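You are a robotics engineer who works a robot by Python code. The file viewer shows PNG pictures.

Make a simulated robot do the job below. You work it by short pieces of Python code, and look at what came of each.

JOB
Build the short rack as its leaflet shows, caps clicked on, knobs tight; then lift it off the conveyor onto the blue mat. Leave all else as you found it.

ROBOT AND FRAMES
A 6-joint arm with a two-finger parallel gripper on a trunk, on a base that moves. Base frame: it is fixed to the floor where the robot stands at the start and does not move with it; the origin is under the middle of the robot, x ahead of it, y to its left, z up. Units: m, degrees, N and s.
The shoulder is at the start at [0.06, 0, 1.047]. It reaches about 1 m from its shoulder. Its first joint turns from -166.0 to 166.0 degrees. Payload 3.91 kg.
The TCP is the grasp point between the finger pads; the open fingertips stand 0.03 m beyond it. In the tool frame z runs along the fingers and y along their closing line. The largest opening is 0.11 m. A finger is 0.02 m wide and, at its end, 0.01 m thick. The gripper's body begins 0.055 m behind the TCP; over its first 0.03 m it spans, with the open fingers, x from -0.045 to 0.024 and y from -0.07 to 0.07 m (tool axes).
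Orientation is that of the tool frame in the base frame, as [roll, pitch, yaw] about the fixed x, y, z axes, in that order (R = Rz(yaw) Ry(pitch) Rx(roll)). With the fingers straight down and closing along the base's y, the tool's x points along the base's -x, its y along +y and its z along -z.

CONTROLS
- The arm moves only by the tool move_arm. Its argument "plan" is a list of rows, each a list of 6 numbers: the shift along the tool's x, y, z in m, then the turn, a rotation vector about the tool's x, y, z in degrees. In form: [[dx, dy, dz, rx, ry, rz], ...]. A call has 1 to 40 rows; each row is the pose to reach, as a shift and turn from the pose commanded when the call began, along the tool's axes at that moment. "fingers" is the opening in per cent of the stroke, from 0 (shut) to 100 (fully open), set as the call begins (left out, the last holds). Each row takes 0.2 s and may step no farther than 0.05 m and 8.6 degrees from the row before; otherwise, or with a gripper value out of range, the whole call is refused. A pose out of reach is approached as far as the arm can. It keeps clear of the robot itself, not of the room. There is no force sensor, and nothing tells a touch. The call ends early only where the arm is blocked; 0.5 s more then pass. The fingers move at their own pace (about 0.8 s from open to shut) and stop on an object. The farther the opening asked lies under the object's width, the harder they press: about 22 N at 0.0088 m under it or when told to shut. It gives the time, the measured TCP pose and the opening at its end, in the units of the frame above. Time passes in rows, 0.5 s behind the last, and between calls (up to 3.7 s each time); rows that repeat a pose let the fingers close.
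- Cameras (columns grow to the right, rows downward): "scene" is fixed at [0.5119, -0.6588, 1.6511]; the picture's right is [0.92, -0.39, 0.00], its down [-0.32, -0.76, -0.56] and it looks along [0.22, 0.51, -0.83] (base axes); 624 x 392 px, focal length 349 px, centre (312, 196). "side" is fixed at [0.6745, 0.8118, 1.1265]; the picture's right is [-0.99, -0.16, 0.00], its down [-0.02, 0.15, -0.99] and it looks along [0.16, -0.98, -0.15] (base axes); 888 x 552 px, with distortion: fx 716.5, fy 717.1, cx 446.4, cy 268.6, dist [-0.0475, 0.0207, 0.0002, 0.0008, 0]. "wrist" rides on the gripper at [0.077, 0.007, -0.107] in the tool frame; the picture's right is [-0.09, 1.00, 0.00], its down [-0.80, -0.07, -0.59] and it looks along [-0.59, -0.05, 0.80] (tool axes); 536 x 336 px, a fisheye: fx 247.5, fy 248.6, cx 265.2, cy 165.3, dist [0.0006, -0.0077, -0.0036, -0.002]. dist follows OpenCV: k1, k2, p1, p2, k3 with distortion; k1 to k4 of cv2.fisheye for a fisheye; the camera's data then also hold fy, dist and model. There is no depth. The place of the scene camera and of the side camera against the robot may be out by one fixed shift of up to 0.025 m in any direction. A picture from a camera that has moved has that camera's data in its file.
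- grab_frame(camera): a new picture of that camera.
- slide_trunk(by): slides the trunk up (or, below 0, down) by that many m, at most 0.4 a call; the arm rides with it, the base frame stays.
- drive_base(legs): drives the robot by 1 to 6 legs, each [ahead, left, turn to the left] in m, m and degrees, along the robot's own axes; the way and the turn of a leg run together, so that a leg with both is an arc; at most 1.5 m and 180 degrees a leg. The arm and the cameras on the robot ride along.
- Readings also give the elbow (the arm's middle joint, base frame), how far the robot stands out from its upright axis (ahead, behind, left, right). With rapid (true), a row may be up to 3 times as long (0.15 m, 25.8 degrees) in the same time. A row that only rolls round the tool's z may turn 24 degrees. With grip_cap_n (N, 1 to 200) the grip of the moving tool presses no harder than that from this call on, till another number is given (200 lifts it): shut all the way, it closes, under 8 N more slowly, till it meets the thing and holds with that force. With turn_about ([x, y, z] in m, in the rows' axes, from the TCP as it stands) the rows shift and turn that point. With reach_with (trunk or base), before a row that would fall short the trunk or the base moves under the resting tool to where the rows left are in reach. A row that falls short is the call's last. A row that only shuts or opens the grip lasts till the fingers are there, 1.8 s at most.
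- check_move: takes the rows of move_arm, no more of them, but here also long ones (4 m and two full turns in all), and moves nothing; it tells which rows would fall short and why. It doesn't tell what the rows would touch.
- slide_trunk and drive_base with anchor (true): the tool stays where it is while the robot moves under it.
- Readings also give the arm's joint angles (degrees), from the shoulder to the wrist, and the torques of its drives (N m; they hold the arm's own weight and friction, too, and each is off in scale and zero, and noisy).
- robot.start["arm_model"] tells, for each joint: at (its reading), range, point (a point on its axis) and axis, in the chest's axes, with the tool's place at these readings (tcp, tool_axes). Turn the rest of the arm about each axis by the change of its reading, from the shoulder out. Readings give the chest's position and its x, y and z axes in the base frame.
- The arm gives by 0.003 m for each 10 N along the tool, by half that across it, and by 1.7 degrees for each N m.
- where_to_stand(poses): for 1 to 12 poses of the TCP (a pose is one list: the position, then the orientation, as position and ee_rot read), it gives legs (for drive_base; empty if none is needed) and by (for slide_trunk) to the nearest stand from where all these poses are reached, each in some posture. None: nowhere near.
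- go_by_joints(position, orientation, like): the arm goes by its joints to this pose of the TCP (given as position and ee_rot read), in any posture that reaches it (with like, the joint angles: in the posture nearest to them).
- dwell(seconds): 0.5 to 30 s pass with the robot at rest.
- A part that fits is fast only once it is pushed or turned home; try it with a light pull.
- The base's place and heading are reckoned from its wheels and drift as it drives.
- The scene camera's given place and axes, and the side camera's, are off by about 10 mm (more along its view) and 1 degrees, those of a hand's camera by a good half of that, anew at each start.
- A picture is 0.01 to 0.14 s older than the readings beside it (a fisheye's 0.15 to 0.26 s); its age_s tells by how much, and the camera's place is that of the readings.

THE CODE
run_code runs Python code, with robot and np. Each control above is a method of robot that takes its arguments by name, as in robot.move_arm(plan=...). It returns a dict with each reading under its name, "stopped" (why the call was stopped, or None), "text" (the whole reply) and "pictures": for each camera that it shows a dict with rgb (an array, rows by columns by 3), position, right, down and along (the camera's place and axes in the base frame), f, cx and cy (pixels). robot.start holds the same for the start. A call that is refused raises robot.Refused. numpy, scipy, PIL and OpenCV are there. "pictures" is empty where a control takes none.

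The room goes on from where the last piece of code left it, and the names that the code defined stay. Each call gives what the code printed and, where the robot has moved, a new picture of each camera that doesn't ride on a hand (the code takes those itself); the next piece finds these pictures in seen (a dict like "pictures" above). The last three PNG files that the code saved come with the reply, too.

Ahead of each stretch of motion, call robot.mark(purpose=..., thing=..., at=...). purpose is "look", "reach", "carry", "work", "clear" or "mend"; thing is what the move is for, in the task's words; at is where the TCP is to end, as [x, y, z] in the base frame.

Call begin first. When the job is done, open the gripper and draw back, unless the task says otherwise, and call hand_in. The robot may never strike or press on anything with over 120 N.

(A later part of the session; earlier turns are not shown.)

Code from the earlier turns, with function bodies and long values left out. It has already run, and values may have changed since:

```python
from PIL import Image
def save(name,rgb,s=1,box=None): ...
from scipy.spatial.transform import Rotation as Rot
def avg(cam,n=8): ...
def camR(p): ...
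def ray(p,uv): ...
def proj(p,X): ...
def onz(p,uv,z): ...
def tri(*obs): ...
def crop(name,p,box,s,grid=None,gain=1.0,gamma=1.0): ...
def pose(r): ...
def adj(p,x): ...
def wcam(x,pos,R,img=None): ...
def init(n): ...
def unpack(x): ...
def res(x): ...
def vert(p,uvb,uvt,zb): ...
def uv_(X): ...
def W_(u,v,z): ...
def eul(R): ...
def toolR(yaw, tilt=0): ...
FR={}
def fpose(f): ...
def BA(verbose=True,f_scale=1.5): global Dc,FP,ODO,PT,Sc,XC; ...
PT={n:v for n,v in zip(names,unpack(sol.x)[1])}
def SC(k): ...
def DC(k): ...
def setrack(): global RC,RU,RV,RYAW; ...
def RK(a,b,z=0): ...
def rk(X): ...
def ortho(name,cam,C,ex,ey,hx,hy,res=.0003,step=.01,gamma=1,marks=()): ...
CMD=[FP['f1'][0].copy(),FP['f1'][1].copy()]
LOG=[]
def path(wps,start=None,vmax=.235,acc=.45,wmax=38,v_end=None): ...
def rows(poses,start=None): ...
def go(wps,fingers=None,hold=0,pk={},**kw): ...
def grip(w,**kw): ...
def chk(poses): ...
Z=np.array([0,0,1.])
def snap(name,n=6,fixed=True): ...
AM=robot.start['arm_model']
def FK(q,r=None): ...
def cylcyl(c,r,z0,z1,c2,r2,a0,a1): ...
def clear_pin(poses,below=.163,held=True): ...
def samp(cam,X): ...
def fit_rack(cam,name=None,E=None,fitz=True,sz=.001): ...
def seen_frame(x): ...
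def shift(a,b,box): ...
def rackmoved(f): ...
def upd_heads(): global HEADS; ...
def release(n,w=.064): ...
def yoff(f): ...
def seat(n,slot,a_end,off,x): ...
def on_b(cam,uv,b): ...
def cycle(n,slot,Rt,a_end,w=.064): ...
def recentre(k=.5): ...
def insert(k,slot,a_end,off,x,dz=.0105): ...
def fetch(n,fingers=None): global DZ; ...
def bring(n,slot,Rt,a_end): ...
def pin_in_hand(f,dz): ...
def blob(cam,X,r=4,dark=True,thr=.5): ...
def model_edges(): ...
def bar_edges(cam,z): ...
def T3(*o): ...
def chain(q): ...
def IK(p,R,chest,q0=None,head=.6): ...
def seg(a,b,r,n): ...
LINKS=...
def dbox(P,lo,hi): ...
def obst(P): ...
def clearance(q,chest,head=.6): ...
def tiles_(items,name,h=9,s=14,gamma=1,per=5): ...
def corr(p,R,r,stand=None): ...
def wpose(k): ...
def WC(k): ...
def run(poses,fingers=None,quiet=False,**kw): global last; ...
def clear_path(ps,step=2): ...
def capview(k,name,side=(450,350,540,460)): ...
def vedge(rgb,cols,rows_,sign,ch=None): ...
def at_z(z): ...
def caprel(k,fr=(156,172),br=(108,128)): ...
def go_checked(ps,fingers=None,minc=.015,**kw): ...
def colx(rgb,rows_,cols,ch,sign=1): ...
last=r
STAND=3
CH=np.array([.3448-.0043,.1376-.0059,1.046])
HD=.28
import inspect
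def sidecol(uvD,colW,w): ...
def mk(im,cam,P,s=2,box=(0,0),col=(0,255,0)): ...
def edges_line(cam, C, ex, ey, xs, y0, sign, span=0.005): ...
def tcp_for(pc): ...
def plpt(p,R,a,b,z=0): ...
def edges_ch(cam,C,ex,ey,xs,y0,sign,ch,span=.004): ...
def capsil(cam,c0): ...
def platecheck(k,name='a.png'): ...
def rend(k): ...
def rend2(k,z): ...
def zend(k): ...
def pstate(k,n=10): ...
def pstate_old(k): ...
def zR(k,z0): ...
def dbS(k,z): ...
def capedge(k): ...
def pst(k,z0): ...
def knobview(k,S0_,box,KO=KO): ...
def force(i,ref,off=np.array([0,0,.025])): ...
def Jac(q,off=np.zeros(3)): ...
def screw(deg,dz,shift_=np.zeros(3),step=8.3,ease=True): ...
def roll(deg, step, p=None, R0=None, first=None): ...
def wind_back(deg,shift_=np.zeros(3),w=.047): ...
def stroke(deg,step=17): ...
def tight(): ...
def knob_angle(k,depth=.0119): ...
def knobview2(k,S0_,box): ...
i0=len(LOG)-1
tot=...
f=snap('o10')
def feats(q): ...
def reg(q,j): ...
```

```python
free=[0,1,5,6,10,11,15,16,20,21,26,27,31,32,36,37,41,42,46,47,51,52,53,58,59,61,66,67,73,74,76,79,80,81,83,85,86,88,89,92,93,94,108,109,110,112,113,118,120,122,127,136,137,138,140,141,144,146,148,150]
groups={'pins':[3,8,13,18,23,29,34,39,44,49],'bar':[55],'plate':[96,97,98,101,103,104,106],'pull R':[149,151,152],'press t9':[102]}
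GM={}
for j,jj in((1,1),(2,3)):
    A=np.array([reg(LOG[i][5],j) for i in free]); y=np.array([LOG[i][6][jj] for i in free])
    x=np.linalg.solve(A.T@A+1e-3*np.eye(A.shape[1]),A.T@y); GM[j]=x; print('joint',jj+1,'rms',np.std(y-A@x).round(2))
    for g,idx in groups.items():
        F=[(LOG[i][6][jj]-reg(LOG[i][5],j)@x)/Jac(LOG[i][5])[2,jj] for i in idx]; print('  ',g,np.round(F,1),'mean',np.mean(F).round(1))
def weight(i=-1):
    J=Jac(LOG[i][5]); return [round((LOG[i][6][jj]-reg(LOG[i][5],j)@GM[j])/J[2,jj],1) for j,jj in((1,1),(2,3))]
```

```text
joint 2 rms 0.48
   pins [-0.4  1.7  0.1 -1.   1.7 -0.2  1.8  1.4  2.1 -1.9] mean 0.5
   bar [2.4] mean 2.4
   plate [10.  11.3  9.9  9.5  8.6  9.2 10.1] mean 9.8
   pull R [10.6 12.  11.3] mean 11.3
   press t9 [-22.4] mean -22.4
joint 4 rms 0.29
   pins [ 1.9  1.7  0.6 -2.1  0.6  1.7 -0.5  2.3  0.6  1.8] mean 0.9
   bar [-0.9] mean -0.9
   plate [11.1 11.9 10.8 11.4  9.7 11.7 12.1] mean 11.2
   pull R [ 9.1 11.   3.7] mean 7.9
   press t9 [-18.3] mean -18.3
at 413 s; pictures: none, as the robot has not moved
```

```python
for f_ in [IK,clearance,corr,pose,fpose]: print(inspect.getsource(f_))
print(CH,HD,rk(CH),ODO,STAND, last['robot x, y, heading'],last['chest position'])
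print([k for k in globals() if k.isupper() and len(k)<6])
print(np.array(AM['point']),np.array(AM['axis']),AM['at'],AM['tcp'])
```

```text
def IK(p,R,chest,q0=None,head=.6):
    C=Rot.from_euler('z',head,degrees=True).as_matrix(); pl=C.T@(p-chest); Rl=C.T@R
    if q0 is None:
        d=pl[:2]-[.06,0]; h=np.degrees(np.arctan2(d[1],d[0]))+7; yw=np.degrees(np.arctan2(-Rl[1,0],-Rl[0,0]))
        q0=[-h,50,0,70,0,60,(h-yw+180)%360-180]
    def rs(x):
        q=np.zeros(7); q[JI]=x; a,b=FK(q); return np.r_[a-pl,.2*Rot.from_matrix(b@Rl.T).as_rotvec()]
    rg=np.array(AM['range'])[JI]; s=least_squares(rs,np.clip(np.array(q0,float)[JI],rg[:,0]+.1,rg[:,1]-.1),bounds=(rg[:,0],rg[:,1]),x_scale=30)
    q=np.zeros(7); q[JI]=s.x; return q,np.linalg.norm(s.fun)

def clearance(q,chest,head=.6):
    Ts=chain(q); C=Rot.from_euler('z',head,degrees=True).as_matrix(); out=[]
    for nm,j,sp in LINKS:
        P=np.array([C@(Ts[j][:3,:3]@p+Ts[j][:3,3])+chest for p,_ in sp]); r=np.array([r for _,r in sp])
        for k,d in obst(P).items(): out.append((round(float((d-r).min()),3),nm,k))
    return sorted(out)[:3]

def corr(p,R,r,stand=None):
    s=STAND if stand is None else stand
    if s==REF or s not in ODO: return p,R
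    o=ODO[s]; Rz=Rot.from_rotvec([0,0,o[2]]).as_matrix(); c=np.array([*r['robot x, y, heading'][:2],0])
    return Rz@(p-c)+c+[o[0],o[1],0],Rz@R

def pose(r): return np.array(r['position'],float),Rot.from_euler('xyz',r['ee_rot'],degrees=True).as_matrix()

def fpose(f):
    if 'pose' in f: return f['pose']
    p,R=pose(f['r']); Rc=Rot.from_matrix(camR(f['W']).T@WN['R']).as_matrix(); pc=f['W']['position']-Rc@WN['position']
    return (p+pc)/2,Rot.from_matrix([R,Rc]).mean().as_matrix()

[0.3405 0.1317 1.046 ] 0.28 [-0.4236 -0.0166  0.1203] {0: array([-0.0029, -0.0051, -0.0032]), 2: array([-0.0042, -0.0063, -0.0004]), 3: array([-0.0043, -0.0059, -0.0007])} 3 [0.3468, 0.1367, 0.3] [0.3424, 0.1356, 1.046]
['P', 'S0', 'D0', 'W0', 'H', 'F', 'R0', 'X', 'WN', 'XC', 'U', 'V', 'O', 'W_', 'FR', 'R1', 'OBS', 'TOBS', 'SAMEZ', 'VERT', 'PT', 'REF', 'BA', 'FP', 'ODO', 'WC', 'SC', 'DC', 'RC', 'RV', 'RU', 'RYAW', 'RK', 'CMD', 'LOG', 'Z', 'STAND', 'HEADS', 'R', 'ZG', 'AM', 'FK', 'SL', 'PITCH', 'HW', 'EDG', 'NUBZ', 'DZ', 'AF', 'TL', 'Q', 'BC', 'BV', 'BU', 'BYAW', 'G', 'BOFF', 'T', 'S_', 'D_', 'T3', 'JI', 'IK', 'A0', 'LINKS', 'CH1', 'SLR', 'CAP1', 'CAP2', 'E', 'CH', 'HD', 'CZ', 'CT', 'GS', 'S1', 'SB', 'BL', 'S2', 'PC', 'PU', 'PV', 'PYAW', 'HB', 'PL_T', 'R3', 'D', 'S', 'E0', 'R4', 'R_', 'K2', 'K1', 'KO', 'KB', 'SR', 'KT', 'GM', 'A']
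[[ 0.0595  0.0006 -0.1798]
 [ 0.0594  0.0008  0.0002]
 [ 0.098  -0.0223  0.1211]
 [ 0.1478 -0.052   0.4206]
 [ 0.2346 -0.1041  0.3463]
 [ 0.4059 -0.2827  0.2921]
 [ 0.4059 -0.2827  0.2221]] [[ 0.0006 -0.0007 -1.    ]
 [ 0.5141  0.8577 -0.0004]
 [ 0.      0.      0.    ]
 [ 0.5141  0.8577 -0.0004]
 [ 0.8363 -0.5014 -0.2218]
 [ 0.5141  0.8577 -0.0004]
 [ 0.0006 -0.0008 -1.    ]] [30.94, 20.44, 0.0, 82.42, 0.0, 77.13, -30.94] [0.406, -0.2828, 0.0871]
at 413 s; pictures: none, as the robot has not moved
```

```python
print([(n,j,len(sp)) for n,j,sp in LINKS])
def Rslant(th,turn=0,flip=False):
    R=Rot.from_rotvec(-RV*th,degrees=True).as_matrix()@toolR(RYAW+(90 if flip else -90))
    return Rot.from_euler('z',turn,degrees=True).as_matrix()@R
HB2=RK(-.0003,.0005,.1137)
for back,left in[(-.15,0),(-.2,0),(-.2,-.08),(-.25,-.08),(-.25,-.15)]:
    ch=CH+np.array([back,left,0]); print('base',back,left,'shoulder rk',rk(ch+[.06,0,0]).round(3))
    for th in(65,):
        q=[0,-10,0,130,0,0,100]
        for nm,p,R in[('pre',HB2-Rslant(th)[:,2]*.08,Rslant(th)),('grip',HB2,Rslant(th)),('up',HB2+Z*.06,Rslant(th)),('mid',RK(.015,-.24,.17),Rslant(th,-45)),('over',RK(.045,-.481,.17),Rslant(th,-90)),('mat',RK(.045,-.481,.046),Rslant(th,-90))]:
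            q,e=IK(p,R,ch,q,HD); print('   ',th,nm,np.round(q,0),round(e,4),clearance(q,ch,HD)[:2])
```

```text
[('upper', 1, 10), ('fore', 4, 14), ('wrist', 5, 4), ('hand', 6, 24), ('cam', 6, 1)]
base -0.15 0 shoulder rk [-0.512 -0.031  0.12 ]
    65 pre [ -8.  14.   0. 119.  44. -23.  56.] 0.0 [(0.111, 'hand', 'rack'), (0.152, 'wrist', 'rack')]
    65 grip [ -6.  27.   0. 112.  32. -27.  68.] 0.0 [(0.046, 'hand', 'rack'), (0.093, 'wrist', 'rack')]
    65 up [ -3.  18.   0. 106.  54. -14.  42.] 0.0 [(0.106, 'hand', 'rack'), (0.152, 'wrist', 'rack')]
    65 mid [ 21.  26.   0.  93.  91. -30.  14.] 0.0 [(0.059, 'hand', 'studs'), (0.102, 'hand', 'rack')]
    65 over [ 37.  49.   0.  54. 112. -60.   0.] 0.0 [(0.172, 'wrist', 'studs'), (0.174, 'hand', 'rack')]
    65 mat [ 36.  58.   0.  57. 104. -57.  15.] 0.0 [(0.079, 'wrist', 'rack'), (0.084, 'fore', 'rack')]
base -0.2 0 shoulder rk [-0.562 -0.039  0.12 ]
    65 pre [ -6.  19.   0. 112.  44. -21.  55.] 0.0 [(0.111, 'hand', 'rack'), (0.152, 'wrist', 'rack')]
    65 grip [ -4.  31.   0. 103.  35. -23.  63.] 0.0 [(0.046, 'hand', 'rack'), (0.093, 'wrist', 'rack')]
    65 up [ -1.  23.   0.  98.  62. -11.  33.] 0.0 [(0.106, 'hand', 'rack'), (0.152, 'wrist', 'rack')]
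    65 mid [ 19.  31.   0.  85.  97. -32.   9.] 0.0 [(0.059, 'hand', 'studs'), (0.102, 'hand', 'rack')]
    65 over [ 35.  54.   0.  44. 114. -64.  -3.] 0.0 [(0.172, 'wrist', 'studs'), (0.174, 'hand', 'rack')]
    65 mat [ 34.  63.   0.  47. 108. -60.  10.] 0.0 [(0.079, 'wrist', 'rack'), (0.084, 'fore', 'rack')]
base -0.2 -0.08 shoulder rk [-0.549 -0.118  0.12 ]
    65 pre [-17.  20.   0. 108.  68. -26.  36.] 0.0 [(0.111, 'hand', 'rack'), (0.152, 'wrist', 'rack')]
    65 grip [-14.  31.   0. 100.  58. -25.  45.] 0.0 [(0.046, 'hand', 'rack'), (0.093, 'wrist', 'rack')]
    65 up [-10.  23.   0.  96.  81. -18.  18.] 0.0 [(0.106, 'hand', 'rack'), (0.152, 'wrist', 'rack')]
    65 mid [ 10.  29.   0.  88.  98. -40.  13.] 0.0 [(0.059, 'hand', 'studs'), (0.102, 'hand', 'rack')]
    65 over [ 28.  49.   0.  53. 112. -68.   4.] 0.0 [(0.172, 'wrist', 'studs'), (0.174, 'hand', 'rack')]
    65 mat [ 28.  59.   0.  56. 107. -64.  17.] 0.0 [(0.079, 'wrist', 'rack'), (0.084, 'fore', 'rack')]
base -0.25 -0.08 shoulder rk [-0.598 -0.126  0.12 ]
    65 pre [-14.  24.   0. 101.  70. -23.  32.] 0.0 [(0.111, 'hand', 'rack'), (0.152, 'wrist', 'rack')]
    65 grip [-11.  35.   0.  92.  63. -21.  38.] 0.0 [(0.046, 'hand', 'rack'), (0.093, 'wrist', 'rack')]
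    65 up [ -8.  28.   0.  88.  89. -15.   8.] 0.0 [(0.106, 'hand', 'rack'), (0.152, 'wrist', 'rack')]
    65 mid [  9.  34.   0.  80. 102. -41.   8.] 0.0 [(0.059, 'hand', 'studs'), (0.102, 'hand', 'rack')]
    65 over [ 27.  55.   0.  42. 114. -72.  -1.] 0.0 [(0.172, 'wrist', 'studs'), (0.174, 'hand', 'rack')]
    65 mat [ 26.  64.   0.  46. 110. -67.  12.] 0.0 [(0.079, 'wrist', 'rack'), (0.084, 'fore', 'rack')]
base -0.25 -0.15 shoulder rk [-0.587 -0.195  0.12 ]
    65 pre [-22.  26.   0.  97.  82. -29.  24.] 0.0 [(0.111, 'hand', 'rack'), (0.152, 'wrist', 'rack')]
    65 grip [-18.  36.   0.  88.  76. -26.  28.] 0.0 [(0.046, 'hand', 'rack'), (0.093, 'wrist', 'rack')]
    65 up [-16.  30.   0.  86.  95. -23.   6.] 0.0 [(0.106, 'hand', 'rack'), (0.152, 'wrist', 'rack')]
    65 mid [  1.  34.   0.  80. 103. -48.  11.] 0.0 [(0.059, 'hand', 'studs'), (0.102, 'hand', 'rack')]
    65 over [ 21.  51.   0.  49. 113. -76.   5.] 0.0 [(0.172, 'wrist', 'studs'), (0.174, 'hand', 'rack')]
    65 mat [ 21.  61.   0.  52. 110. -71.  17.] 0.0 [(0.079, 'wrist', 'rack'), (0.084, 'fore', 'rack')]
at 413 s; pictures: none, as the robot has not moved
```

```python
TH=72; REF=1
_obst=obst
def obst(P):
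    o=_obst(P); Q=np.array([rk(p) for p in P])
    o['top']=dbox(Q,np.array([-.04,-.193,0]),np.array([.04,.193,.064])); o['handle']=dbox(Q,np.array([-.008,-.068,0]),np.array([.008,.068,.1215]))
    o['studs']=np.minimum(*[dbox(Q,np.array([-.018,s*.175-.018,0]),np.array([.018,s*.175+.018,.088])) for s in(-1,1)])
    return o
def FKw(q,ch):
    C=Rot.from_euler('z',HD,degrees=True).as_matrix(); p,R=FK(q); return C@p+ch,C@R
ch=CH+np.array([-.2,-.08,0])
q0,_=IK(CMD[0]+Z*.065,CMD[1],CH,last['joint angles'],HD)
Rg=Rslant(TH); pre=HB2-Rg[:,2]*.10
q1,e=IK(pre,Rg,ch,[-17,20,0,108,68,-26,36],HD); print(q0.round(0),q1.round(0),e)
for t in np.linspace(0,1,11):
    q=q0+(q1-q0)*t; p,R=FKw(q,ch); print(round(t,1),rk(p).round(3),'tip',rk(p+R[:,2]*.03).round(3),clearance(q,ch,HD)[:2])
q=q1
for nm,p,R in[('grip',HB2,Rg),('up',HB2+Z*.06,Rg),('q',RK(.005,-.1,.175),Rslant(TH,-20)),('mid',RK(.015,-.24,.175),Rslant(TH,-45)),('over',RK(.045,-.481,.17),Rslant(TH,-90)),('mat',RK(.045,-.481,.046),Rslant(TH,-90))]:
    q,e=IK(p,R,ch,q,HD); print(nm,np.round(q,0),round(e,4),clearance(q,ch,HD)[:2], 'load torques',(Jac(q)[2]*30).round(1))
```

```text
[ 25.  17.   0.  94.   0.  69. 127.] [-23.  21.   0. 115.  54. -39.  54.] 5.931921330380706e-10
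0.0 [-0.184 -0.285  0.166] tip [-0.184 -0.285  0.136] [(0.191, 'cam', 'studs'), (0.206, 'cam', 'top')]
0.1 [-0.146 -0.241  0.149] tip [-0.142 -0.24   0.119] [(0.167, 'hand', 'studs'), (0.175, 'hand', 'top')]
0.2 [-0.115 -0.197  0.137] tip [-0.106 -0.194  0.109] [(0.133, 'hand', 'studs'), (0.147, 'hand', 'top')]
0.3 [-0.091 -0.154  0.131] tip [-0.078 -0.149  0.104] [(0.117, 'hand', 'studs'), (0.131, 'hand', 'top')]
0.4 [-0.073 -0.114  0.128] tip [-0.057 -0.108  0.103] [(0.111, 'hand', 'handle'), (0.112, 'hand', 'studs')]
0.5 [-0.063 -0.079  0.128] tip [-0.043 -0.073  0.106] [(0.097, 'hand', 'handle'), (0.107, 'hand', 'studs')]
0.6 [-0.058 -0.05   0.13 ] tip [-0.036 -0.044  0.111] [(0.093, 'hand', 'handle'), (0.104, 'hand', 'top')]
0.7 [-0.059 -0.028  0.133] tip [-0.035 -0.022  0.116] [(0.096, 'hand', 'handle'), (0.103, 'hand', 'rack')]
0.8 [-0.066 -0.012  0.136] tip [-0.04  -0.007  0.122] [(0.102, 'hand', 'rack'), (0.106, 'hand', 'handle')]
0.9 [-0.078 -0.003  0.14 ] tip [-0.051 -0.     0.129] [(0.106, 'hand', 'rack'), (0.118, 'hand', 'top')]
1.0 [-0.095  0.001  0.145] tip [-0.067  0.001  0.135] [(0.116, 'hand', 'rack'), (0.132, 'hand', 'top')]
grip [-16.  34.   0. 104.  44. -36.  60.] 0.0 [(0.032, 'hand', 'top'), (0.035, 'hand', 'rack')] load torques [ -0.  -16.4   0.  -10.5  -2.7  -5.1  -0. ]
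up [-14.  25.   0. 100.  57. -27.  44.] 0.0 [(0.063, 'hand', 'handle'), (0.072, 'hand', 'top')] load torques [ -0.  -16.5   0.  -12.3  -2.8  -4.1  -0. ]
q [ -6.  26.   0.  98.  73. -35.  33.] 0.0 [(0.049, 'hand', 'handle'), (0.067, 'hand', 'top')] load torques [ -0.  -16.2   0.  -11.9  -3.3  -3.2  -0. ]
mid [  7.  30.   0.  90.  86. -45.  25.] 0.0 [(0.041, 'hand', 'studs'), (0.062, 'hand', 'top')] load torques [ -0.  -16.8   0.  -11.6  -3.9  -2.4  -0. ]
over [ 27.  50.   0.  54. 104. -69.   9.] 0.0 [(0.132, 'wrist', 'studs'), (0.137, 'fore', 'studs')] load torques [ -0.  -20.3   0.  -11.3  -4.9  -1.   -0. ]
mat [ 26.  61.   0.  57.  99. -67.  23.] 0.0 [(0.054, 'wrist', 'rack'), (0.056, 'wrist', 'studs')] load torques [ -0.  -20.2   0.   -9.7  -4.7  -2.2  -0. ]
at 413 s; pictures: none, as the robot has not moved
```

```python
robot.mark(purpose='clear',thing='star knob 2',at=(CMD[0]+Z*.075).tolist())
grip(.048)
go([(CMD[0]+Z*.08,None,0,.15)])
f=snap('r0'); rackmoved(f)
robot.mark(purpose='reach',thing='rack (by the top handle)',at=HB2.tolist())
r=robot.drive_base(legs=[[-.2,-.08,0]]); last=r; print(r['text'])
STAND=4; ODO[4]=ODO[3].copy()
CH=corr(np.array(r['chest position'],float),np.eye(3),r)[0]; HD=r['robot x, y, heading'][2]+np.degrees(ODO[4][2])
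CMD[0],CMD[1]=corr(*pose(r),r); print(rk(CMD[0]),rk(CH),HD)
f=snap('r1')
crop('a.png',f['D'],(340,230,600,460),4,20); crop('b.png',f['W'],(0,0,536,336),2);
```

```text
t 414.7 n 1 rk [-0.0003 -0.1744  0.0986] err mm [-1.3 -0.6 -2.5] deg [ 0.31  0.06 -0.15] gap 0.0481 q [24.9, 22.3, 0.0, 99.7, 0.2, 58.0, 126.6] tq [-1.34, -21.46, -0.59, -8.17, -1.2, 0.12, 0.08] trunk 0.078
t 416.1 n 5 rk [-0.0023 -0.1752  0.1799] err mm [-3.4 -1.1 -1.2] deg [ 0.31  0.06 -0.15] gap 0.0481 q [24.9, 16.0, 0.0, 92.8, 0.2, 71.3, 126.6] tq [-2.29, -17.89, -0.47, -9.59, -1.28, 0.06, 0.15] trunk 0.078
rack shift px: legL [ 0.9  -5.63  0.94] footR [ 0.32 -0.02  0.98] scene handleR [0.03 0.04 0.98] scene foot [-0.21 -0.06  0.84]
clock: 418.1
position: [0.5324, -0.1648, 1.1053]
ee_rot: [-179.8, -0.1, 28.9]
finger_gap: 0.0481
joint angles: [24.9, 16.0, 0.0, 92.8, 0.2, 71.2, 126.6]
joint torques: [-1.93, -18.71, -0.43, -9.18, -1.27, 0.05, 0.13]
elbow: [0.2635, 0.0295, 1.4762]
trunk travel left (down, up): [-0.462, 0.078]
robot x, y, heading: [0.1359, 0.0542, 0.4]
stands out: [0.489, 0.28, 0.28, 0.286]
chest position: [0.1392, 0.058, 1.0458]
chest axes: [[1.0, 0.0074, -0.0003], [-0.0074, 1.0, 0.0006], [0.0003, -0.0006, 1.0]]
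[-0.19   -0.2852  0.1796] [-0.6138 -0.1282  0.1201] 0.3622626624372263
at 418 s; pictures: scene, side, a.png, b.png
```

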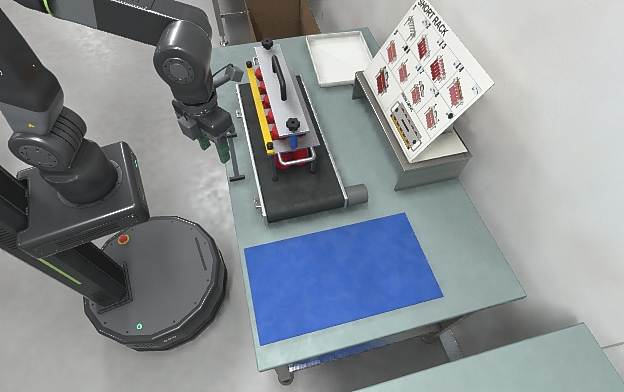

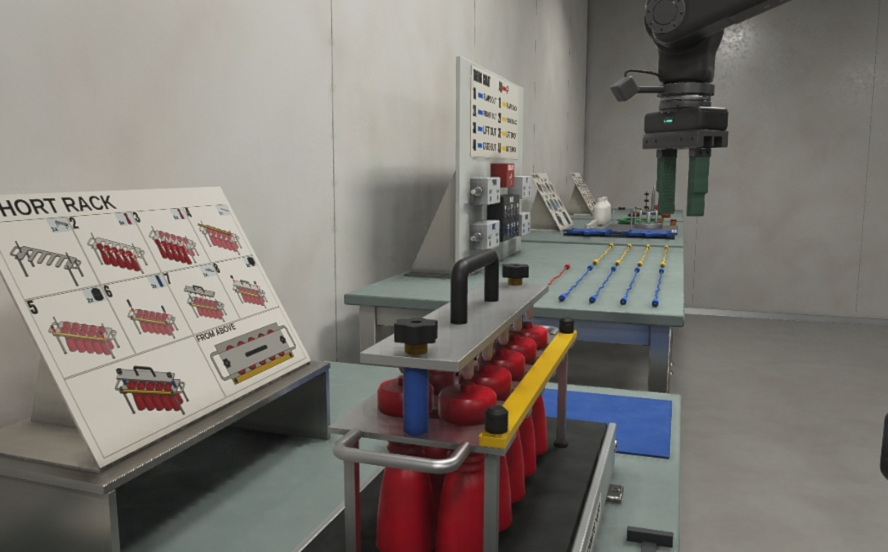

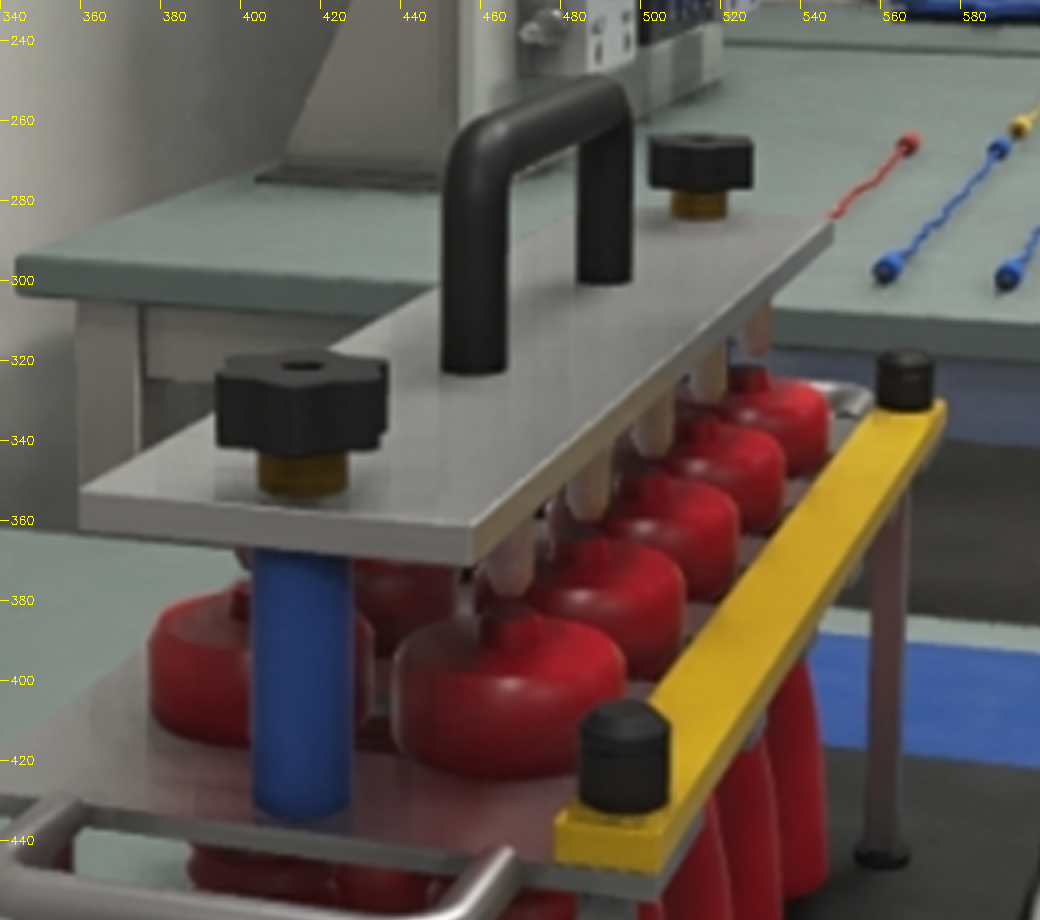

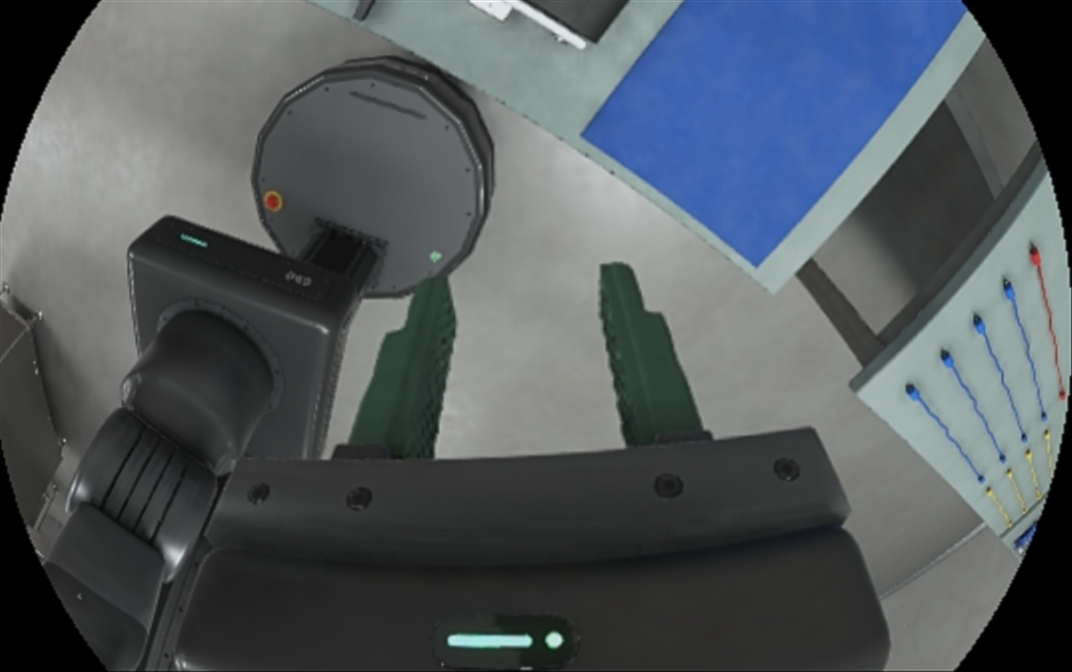

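```python
w=WC('r1')
items=[(k,w,proj(w,PT[k][None])[0]) for k in('mat_c','mat_c2','table_c')]
tiles_(items,'c.png',h=10,s=14,per=3)
def uncorr(p,R,r):
    o=ODO[STAND]; Rz=Rot.from_rotvec([0,0,o[2]]).as_matrix(); c=np.array([*r['robot x, y, heading'][:2],0])
    return Rz.T@(p-c-[o[0],o[1],0])+c,Rz.T@R
pre=HB2-Rg[:,2]*.135
q0=np.array(last['joint angles']); q1,e=IK(pre,Rg,CH,[-23,21,0,115,54,-39,54],HD); print(q1.round(1),e)
for t in np.linspace(0,1,11):
    q=q0+(q1-q0)*t; p,R=FKw(q,CH); print(round(t,1),'tip',rk(p+R[:,2]*.03).round(3),clearance(q,CH,HD)[:1])
pu,Ru=uncorr(pre,Rg,last); eu=Rot.from_matrix(Ru).as_euler('xyz',degrees=True); print(pu,eu)
```

```text
[-24.9  16.7   0.  117.9  58.5 -39.1  50.3] 8.985773504489432e-10
0.0 tip [-0.191 -0.284  0.149] [(0.206, 'cam', 'studs')]
0.1 tip [-0.15  -0.235  0.132] [(0.179, 'hand', 'studs')]
0.2 tip [-0.115 -0.186  0.122] [(0.148, 'hand', 'studs')]
0.3 tip [-0.089 -0.138  0.118] [(0.134, 'hand', 'studs')]
0.4 tip [-0.07  -0.095  0.118] [(0.125, 'hand', 'handle')]
0.5 tip [-0.06  -0.059  0.122] [(0.117, 'hand', 'handle')]
0.6 tip [-0.056 -0.03   0.126] [(0.116, 'hand', 'handle')]
0.7 tip [-0.058 -0.01   0.132] [(0.122, 'hand', 'handle')]
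0.8 tip [-0.066  0.001  0.137] [(0.129, 'hand', 'rack')]
0.9 tip [-0.081  0.005  0.141] [(0.136, 'hand', 'rack')]
1.0 tip [-0.1    0.001  0.146] [(0.15, 'hand', 'rack')]
[0.6387 0.1074 1.0811] [108.      -0.      80.7972]
at 418 s; pictures: c.png
```

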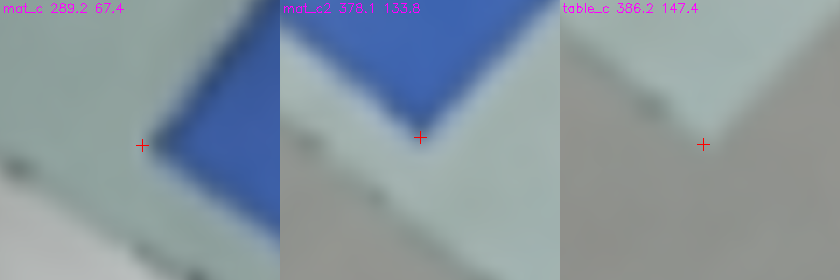

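```python
r=robot.go_by_joints(position=[float(x) for x in pu],orientation=[float(x) for x in eu],like=[float(x) for x in q1]); last=r; print(r['text'])
CMD[0],CMD[1]=pre.copy(),Rg.copy()
p,R=corr(*pose(r),r); print('err',((p-pre)*1e3).round(1),Rot.from_matrix(R@Rg.T).as_rotvec(degrees=True).round(2))
f=snap('r2'); w=WC('r2'); D=DC('r2'); p,R=wpose('r2')
hp=[HB2+RV*b for b in(-.05,-.025,0,.025,.05)]+[HB2+RV*b-Z*.05 for b in(-.06,.06)]+[RK(-.0655,.175,.026),RK(-.0655,-.175,.026),RK(-.0006,.1748,.0875)]
im=crop(None,f['W'],(0,0,536,336),2); mk(im,w,hp); Image.fromarray(im).save('a.png')
im=crop(None,D,(420,120,760,360),3,20); mk(im,D,[p,p+R[:,2]*.03+R[:,1]*.024,p+R[:,2]*.03-R[:,1]*.024,HB2],3,(420,120)); Image.fromarray(im).save('b.png')
```

```text
clock: 421.6
position: [0.6389, 0.1083, 1.0802]
ee_rot: [107.8, 0.1, 80.8]
finger_gap: 0.0481
joint angles: [-25.0, 16.7, 0.0, 118.2, 58.2, -39.5, 50.8]
joint torques: [-2.46, -14.86, -0.51, -6.68, -1.25, -0.87, 0.17]
elbow: [0.2672, 0.0899, 1.47]
trunk travel left (down, up): [-0.462, 0.078]
robot x, y, heading: [0.1358, 0.0541, 0.4]
stands out: [0.54, 0.28, 0.28, 0.28]
chest position: [0.1402, 0.0579, 1.047]
chest axes: [[1.0, 0.0074, -0.0003], [-0.0074, 1.0, -0.0003], [0.0003, 0.0003, 1.0]]
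err [ 0.2  0.9 -0.9] [-0.13 -0.18  0.  ]
at 422 s; pictures: scene, side, a.png, b.png
```

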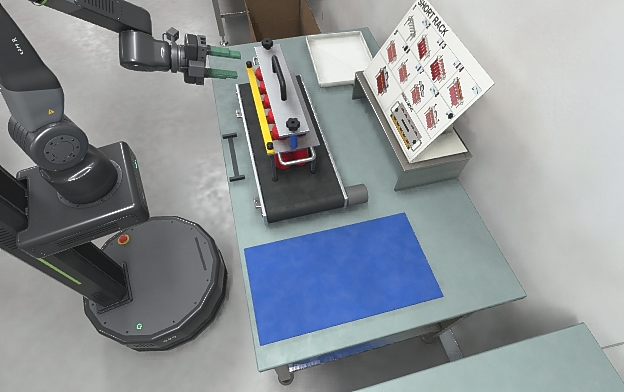

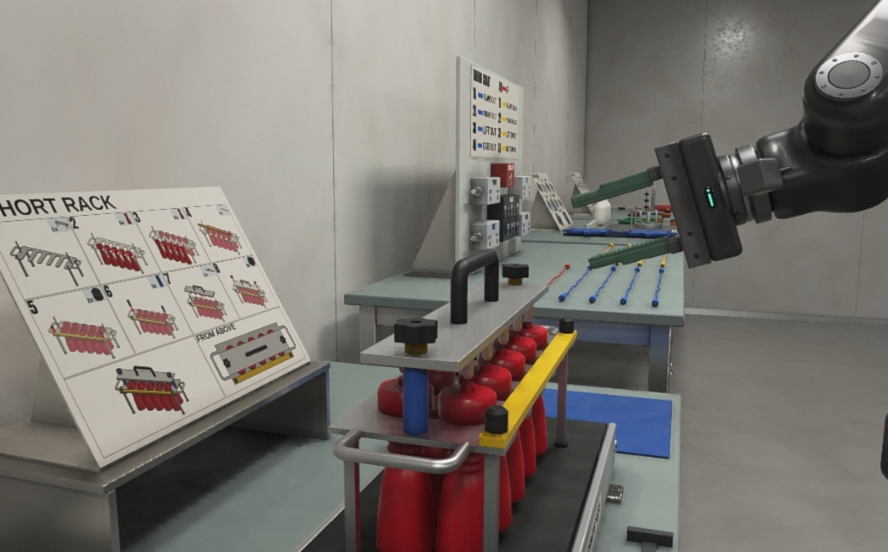

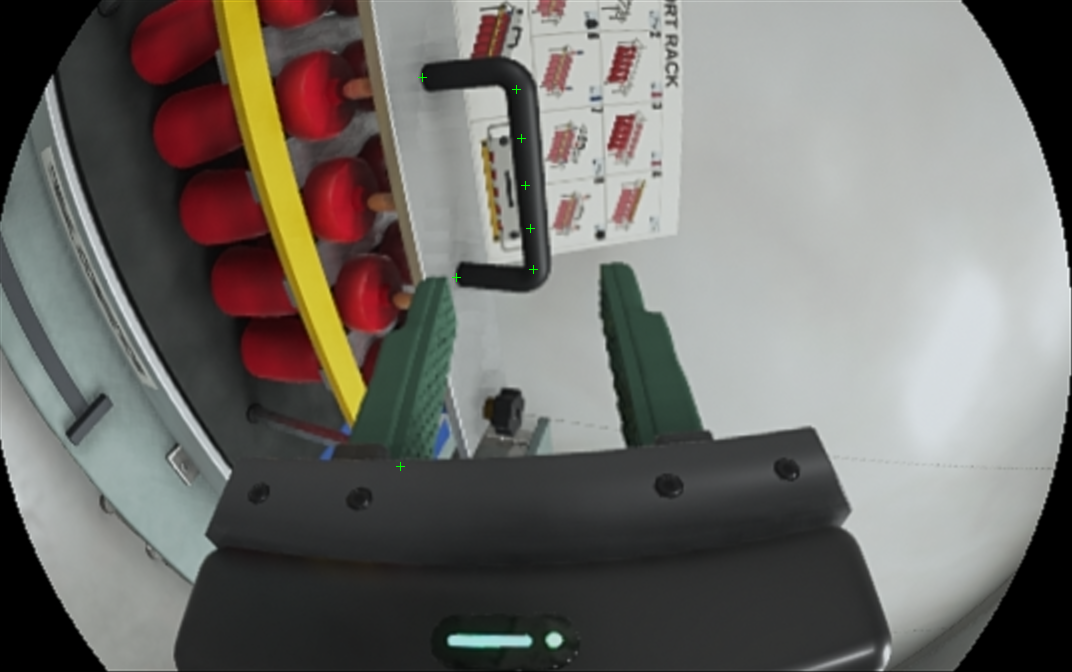

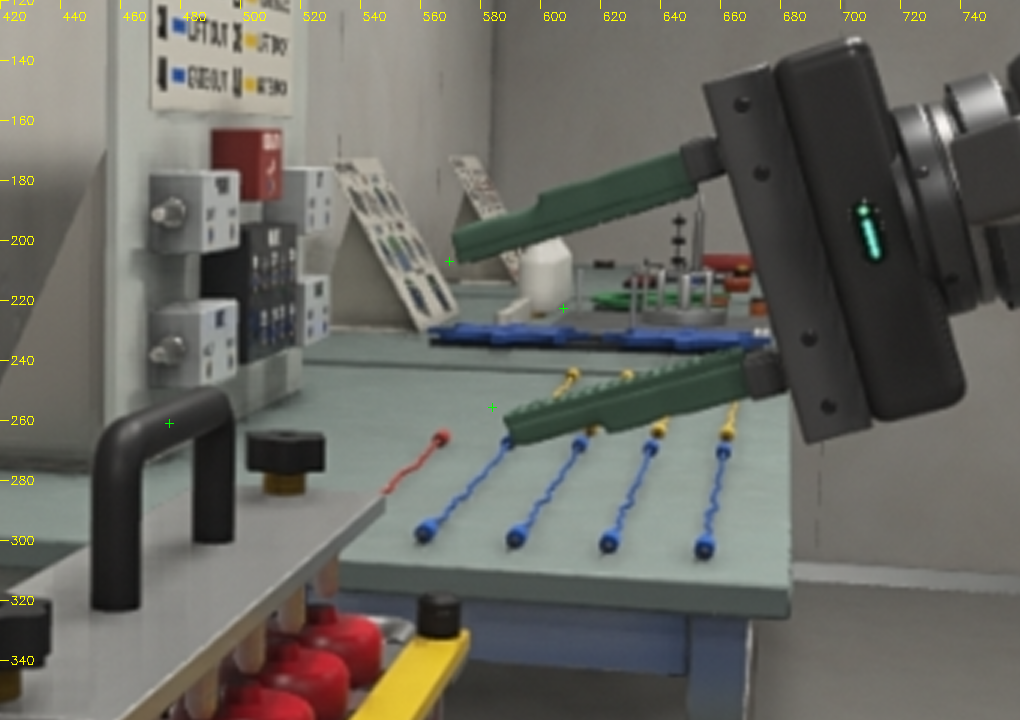

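```python
tg=HB2+Rg[:,2]*.010+Rg[:,1]*.002+RV*.0005
ps=path([(tg-Rg[:,2]*.04,None,.01,.14),(tg,None,0,.07)])
go_checked(ps,fingers=.039)
f=snap('r3o'); D=DC('r3o'); w=WC('r3o')
a=crop(None,D,(420,200,580,330),5,20)
im=crop(None,f['W'],(0,0,536,336),2); mk(im,w,hp); Image.fromarray(im).save('a.png'); Image.fromarray(a).save('b.png')
```

```text
8 every row is in reach [(0.022, ('hand', 'top')), (0.034, ('hand', 'handle')), (0.034, ('hand', 'rack'))]
t 424.3 n 8 rk [0.0082 0.0023 0.1125] err mm [-1.4  1.5 -0. ] deg [-0.13 -0.18  0.  ] gap 0.039 q [-15.3, 34.9, 0.0, 101.7, 43.8, -35.2, 60.0] tq [-2.12, -26.19, -0.53, -5.93, -1.06, -0.95, 0.18] trunk 0.078
at 424 s; pictures: scene, side, a.png, b.png
```

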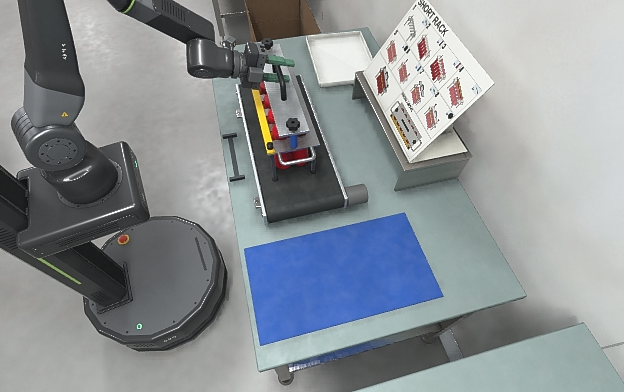

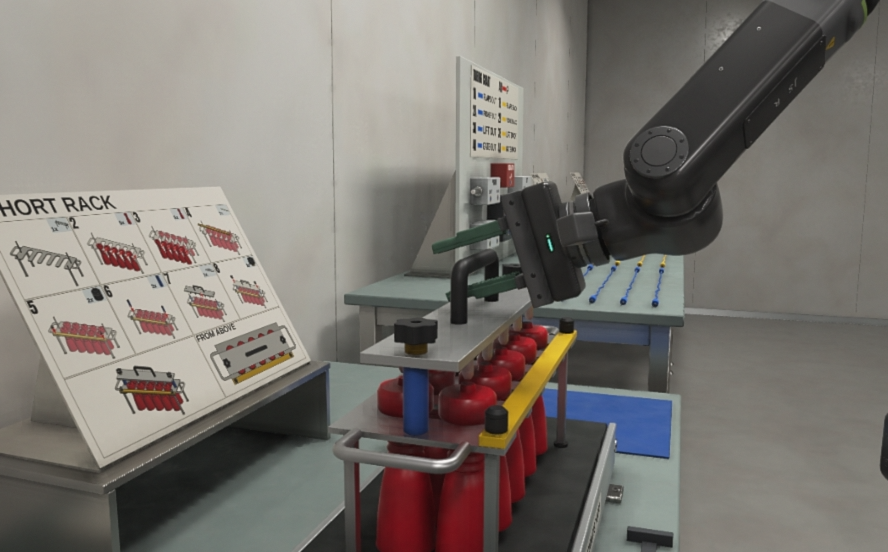

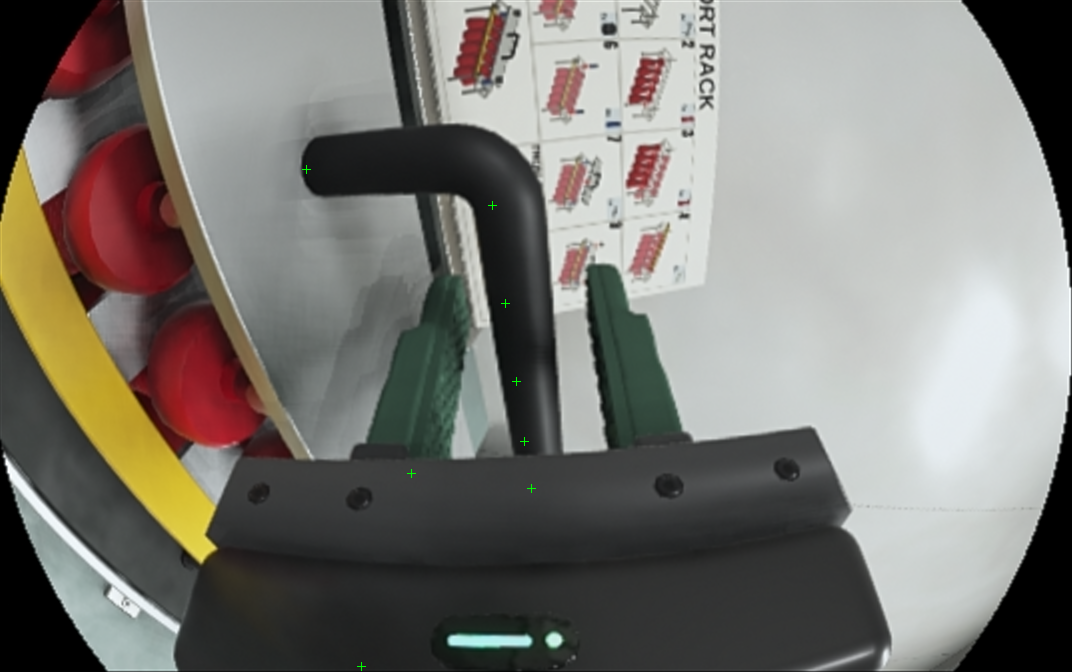

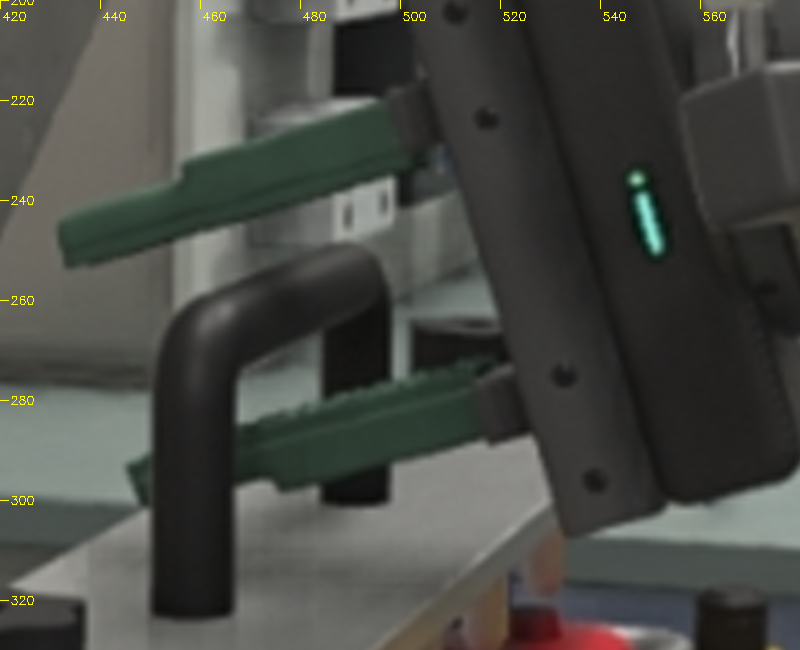

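```python
grip(0)
fg=snap('r3')
MAT=RK(.045,-.481,.1137-.0677)
robot.mark(purpose='carry',thing='rack',at=MAT.tolist())
c=CMD[0].copy()
ps=path([(c+Z*.016,None,.004,.025),(c+Z*.068,None,0,.06)],acc=.2)
go_checked(ps)
f=snap('r4'); print('weight N',weight(), 'before',weight(-2))
Image.fromarray(np.hstack([crop(None,FR[k]['W'],(100,30,380,240),3) for k in('r3','r4')])).save('a.png')
```

```text
t 425.3 n 1 rk [0.0104 0.0016 0.1128] err mm [0.6 0.5 0.3] deg [ 0.2  -0.03 -0.1 ] gap 0.0155 q [-15.2, 34.9, 0.0, 101.6, 43.8, -35.1, 60.1] tq [-1.88, -26.42, -0.42, -6.73, -1.43, -1.08, 0.1] trunk 0.078
9 every row is in reach [(0.024, ('hand', 'top')), (0.036, ('hand', 'handle')), (0.039, ('hand', 'rack'))]
t 428.1 n 9 rk [0.0105 0.002  0.1807] err mm [0.8 0.8 0.2] deg [0.02 0.1  0.1 ] gap 0.0155 q [-13.3, 25.4, 0.0, 97.6, 59.3, -25.4, 40.7] tq [-2.34, -47.74, -0.42, -25.25, -5.0, -4.63, 0.12] trunk 0.078
weight N [np.float64(53.3), np.float64(31.5)] before [np.float64(9.1), np.float64(-6.3)]
at 429 s; pictures: scene, side, a.png
```

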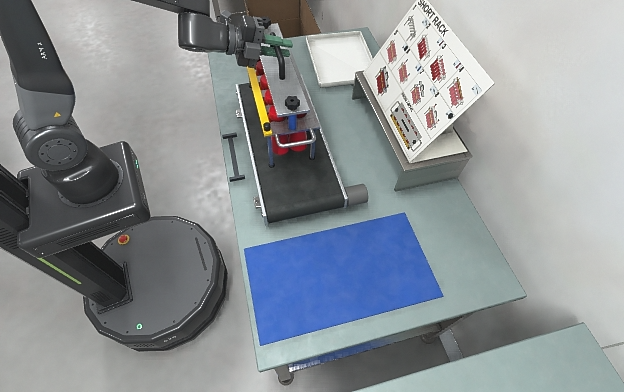

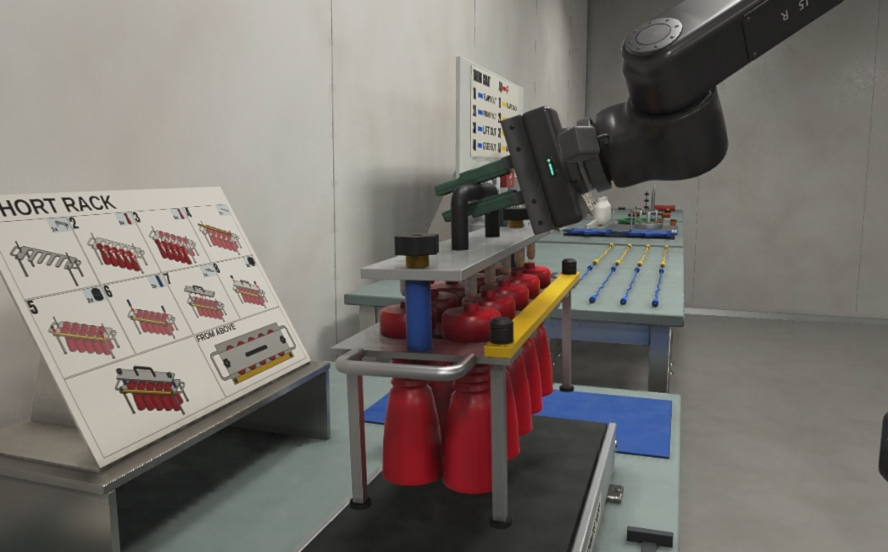

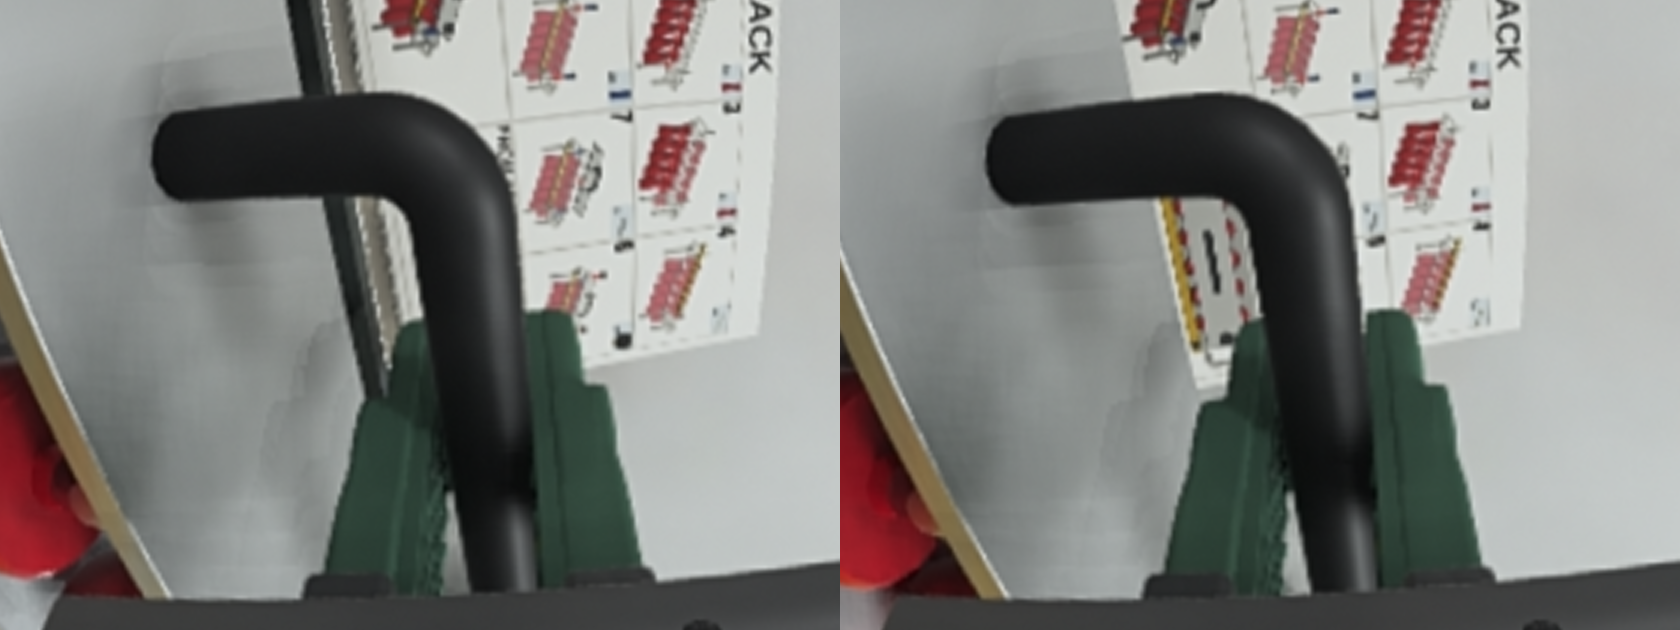

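```python
print('slip px',shift(FR['r3']['W'],FR['r4']['W'],(215,50,290,130)))
f2=snap('r4b',n=2); print(shift(FR['r4']['W'],f2['W'],(215,50,290,130)), f2['r']['finger_gap'] if 'finger_gap' in f2['r'] else '')
c=CMD[0].copy(); off=c-(HB2+Z*.068)      # TCP from the bar's middle
Rm=Rslant(TH,-90); Rz90=Rot.from_euler('z',-90,degrees=True).as_matrix()
barM=RK(.052,-.481,.1137-.068); tM=barM+Rz90@off
over=tM.copy(); over[2]=c[2]
ps=path([(over,Rm,.045,.125),(tM+Z*.012,Rm,0,.07)],vmax=.125,acc=.13,wmax=26)
print(len(ps))
def rackpts(p,R):
    Q=R@Rg.T; b=p-Q@off
    L=[(a,bb,z) for a in(-.075,.07) for bb in np.linspace(-.19,.19,9) for z in(-.1365,0)]+[(a,bb,0) for a in(-.05,.05) for bb in(-.232,.232)]
    return np.array([b+Q@(RU*a+RV*bb+Z*(z-.1137)) for a,bb,z in L])
q=last['joint angles']
for i,(p,R) in enumerate(ps):
    q,e=IK(p,R,CH,q,HD); o=_obst(rackpts(p,R))
    if i%2==0 or i==len(ps)-1: print(rk(p).round(3),np.round(q,0),{k:round(float(o[k].min()),3) for k in('conv','motor','shelf','leaf','table')})
print(chk(ps))
def obst(P):
    o=_obst(P); o.pop('rack'); o.pop('studs'); return o
print(clear_path(ps))
```

```text
slip px [-1.17  0.41  0.89]
[0.01 0.04 1.  ] 0.0155
33
[ 0.01  -0.006  0.181] [-13.  26.   0.  97.  60. -26.  40.] {'conv': 0.066, 'motor': 0.098, 'shelf': 0.231, 'leaf': 0.257, 'table': 0.139}
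[ 0.013 -0.033  0.181] [-10.  26.   0.  97.  65. -28.  37.] {'conv': 0.066, 'motor': 0.098, 'shelf': 0.213, 'leaf': 0.238, 'table': 0.139}
[ 0.017 -0.079  0.181] [ -6.  26.   0.  95.  71. -31.  32.] {'conv': 0.066, 'motor': 0.107, 'shelf': 0.183, 'leaf': 0.209, 'table': 0.139}
[ 0.021 -0.128  0.181] [ -2.  27.   0.  94.  77. -34.  29.] {'conv': 0.066, 'motor': 0.104, 'shelf': 0.154, 'leaf': 0.18, 'table': 0.139}
[ 0.025 -0.177  0.181] [  2.  29.   0.  91.  82. -38.  25.] {'conv': 0.066, 'motor': 0.088, 'shelf': 0.128, 'leaf': 0.154, 'table': 0.139}
[ 0.029 -0.226  0.181] [  6.  31.   0.  88.  86. -42.  22.] {'conv': 0.066, 'motor': 0.072, 'shelf': 0.106, 'leaf': 0.132, 'table': 0.139}
[ 0.034 -0.275  0.181] [ 10.  33.   0.  83.  90. -46.  20.] {'conv': 0.066, 'motor': 0.07, 'shelf': 0.089, 'leaf': 0.114, 'table': 0.139}
[ 0.038 -0.324  0.181] [ 15.  36.   0.  78.  94. -51.  17.] {'conv': 0.066, 'motor': 0.07, 'shelf': 0.076, 'leaf': 0.103, 'table': 0.139}
[ 0.042 -0.373  0.181] [ 19.  40.   0.  72.  98. -56.  14.] {'conv': 0.066, 'motor': 0.07, 'shelf': 0.109, 'leaf': 0.139, 'table': 0.139}
[ 0.046 -0.422  0.181] [ 22.  44.   0.  64. 101. -61.  11.] {'conv': 0.066, 'motor': 0.07, 'shelf': 0.097, 'leaf': 0.127, 'table': 0.139}
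[ 0.05  -0.461  0.179] [ 25.  49.   0.  56. 104. -67.   9.] {'conv': 0.088, 'motor': 0.088, 'shelf': 0.117, 'leaf': 0.147, 'table': 0.138}
[ 0.051 -0.479  0.17 ] [ 26.  52.   0.  52. 105. -70.   8.] {'conv': 0.1, 'motor': 0.103, 'shelf': 0.138, 'leaf': 0.167, 'table': 0.129}
[ 0.052 -0.491  0.145] [ 27.  54.   0.  52. 104. -69.  10.] {'conv': 0.1, 'motor': 0.101, 'shelf': 0.148, 'leaf': 0.177, 'table': 0.104}
[ 0.052 -0.491  0.118] [ 27.  56.   0.  53. 103. -68.  13.] {'conv': 0.096, 'motor': 0.096, 'shelf': 0.148, 'leaf': 0.183, 'table': 0.077}
[ 0.052 -0.491  0.09 ] [ 27.  58.   0.  53. 102. -68.  16.] {'conv': 0.096, 'motor': 0.096, 'shelf': 0.148, 'leaf': 0.186, 'table': 0.049}
[ 0.052 -0.491  0.067] [ 27.  60.   0.  53. 101. -67.  18.] {'conv': 0.096, 'motor': 0.096, 'shelf': 0.148, 'leaf': 0.18, 'table': 0.025}
[ 0.052 -0.491  0.057] [ 27.  61.   0.  53. 100. -67.  19.] {'conv': 0.096, 'motor': 0.096, 'shelf': 0.148, 'leaf': 0.178, 'table': 0.015}
every row is in reach
[(0.166, ('hand', 'conv')), (0.177, ('hand', 'motor')), (0.194, ('wrist', 'conv'))]
at 429 s; pictures: scene, side
```

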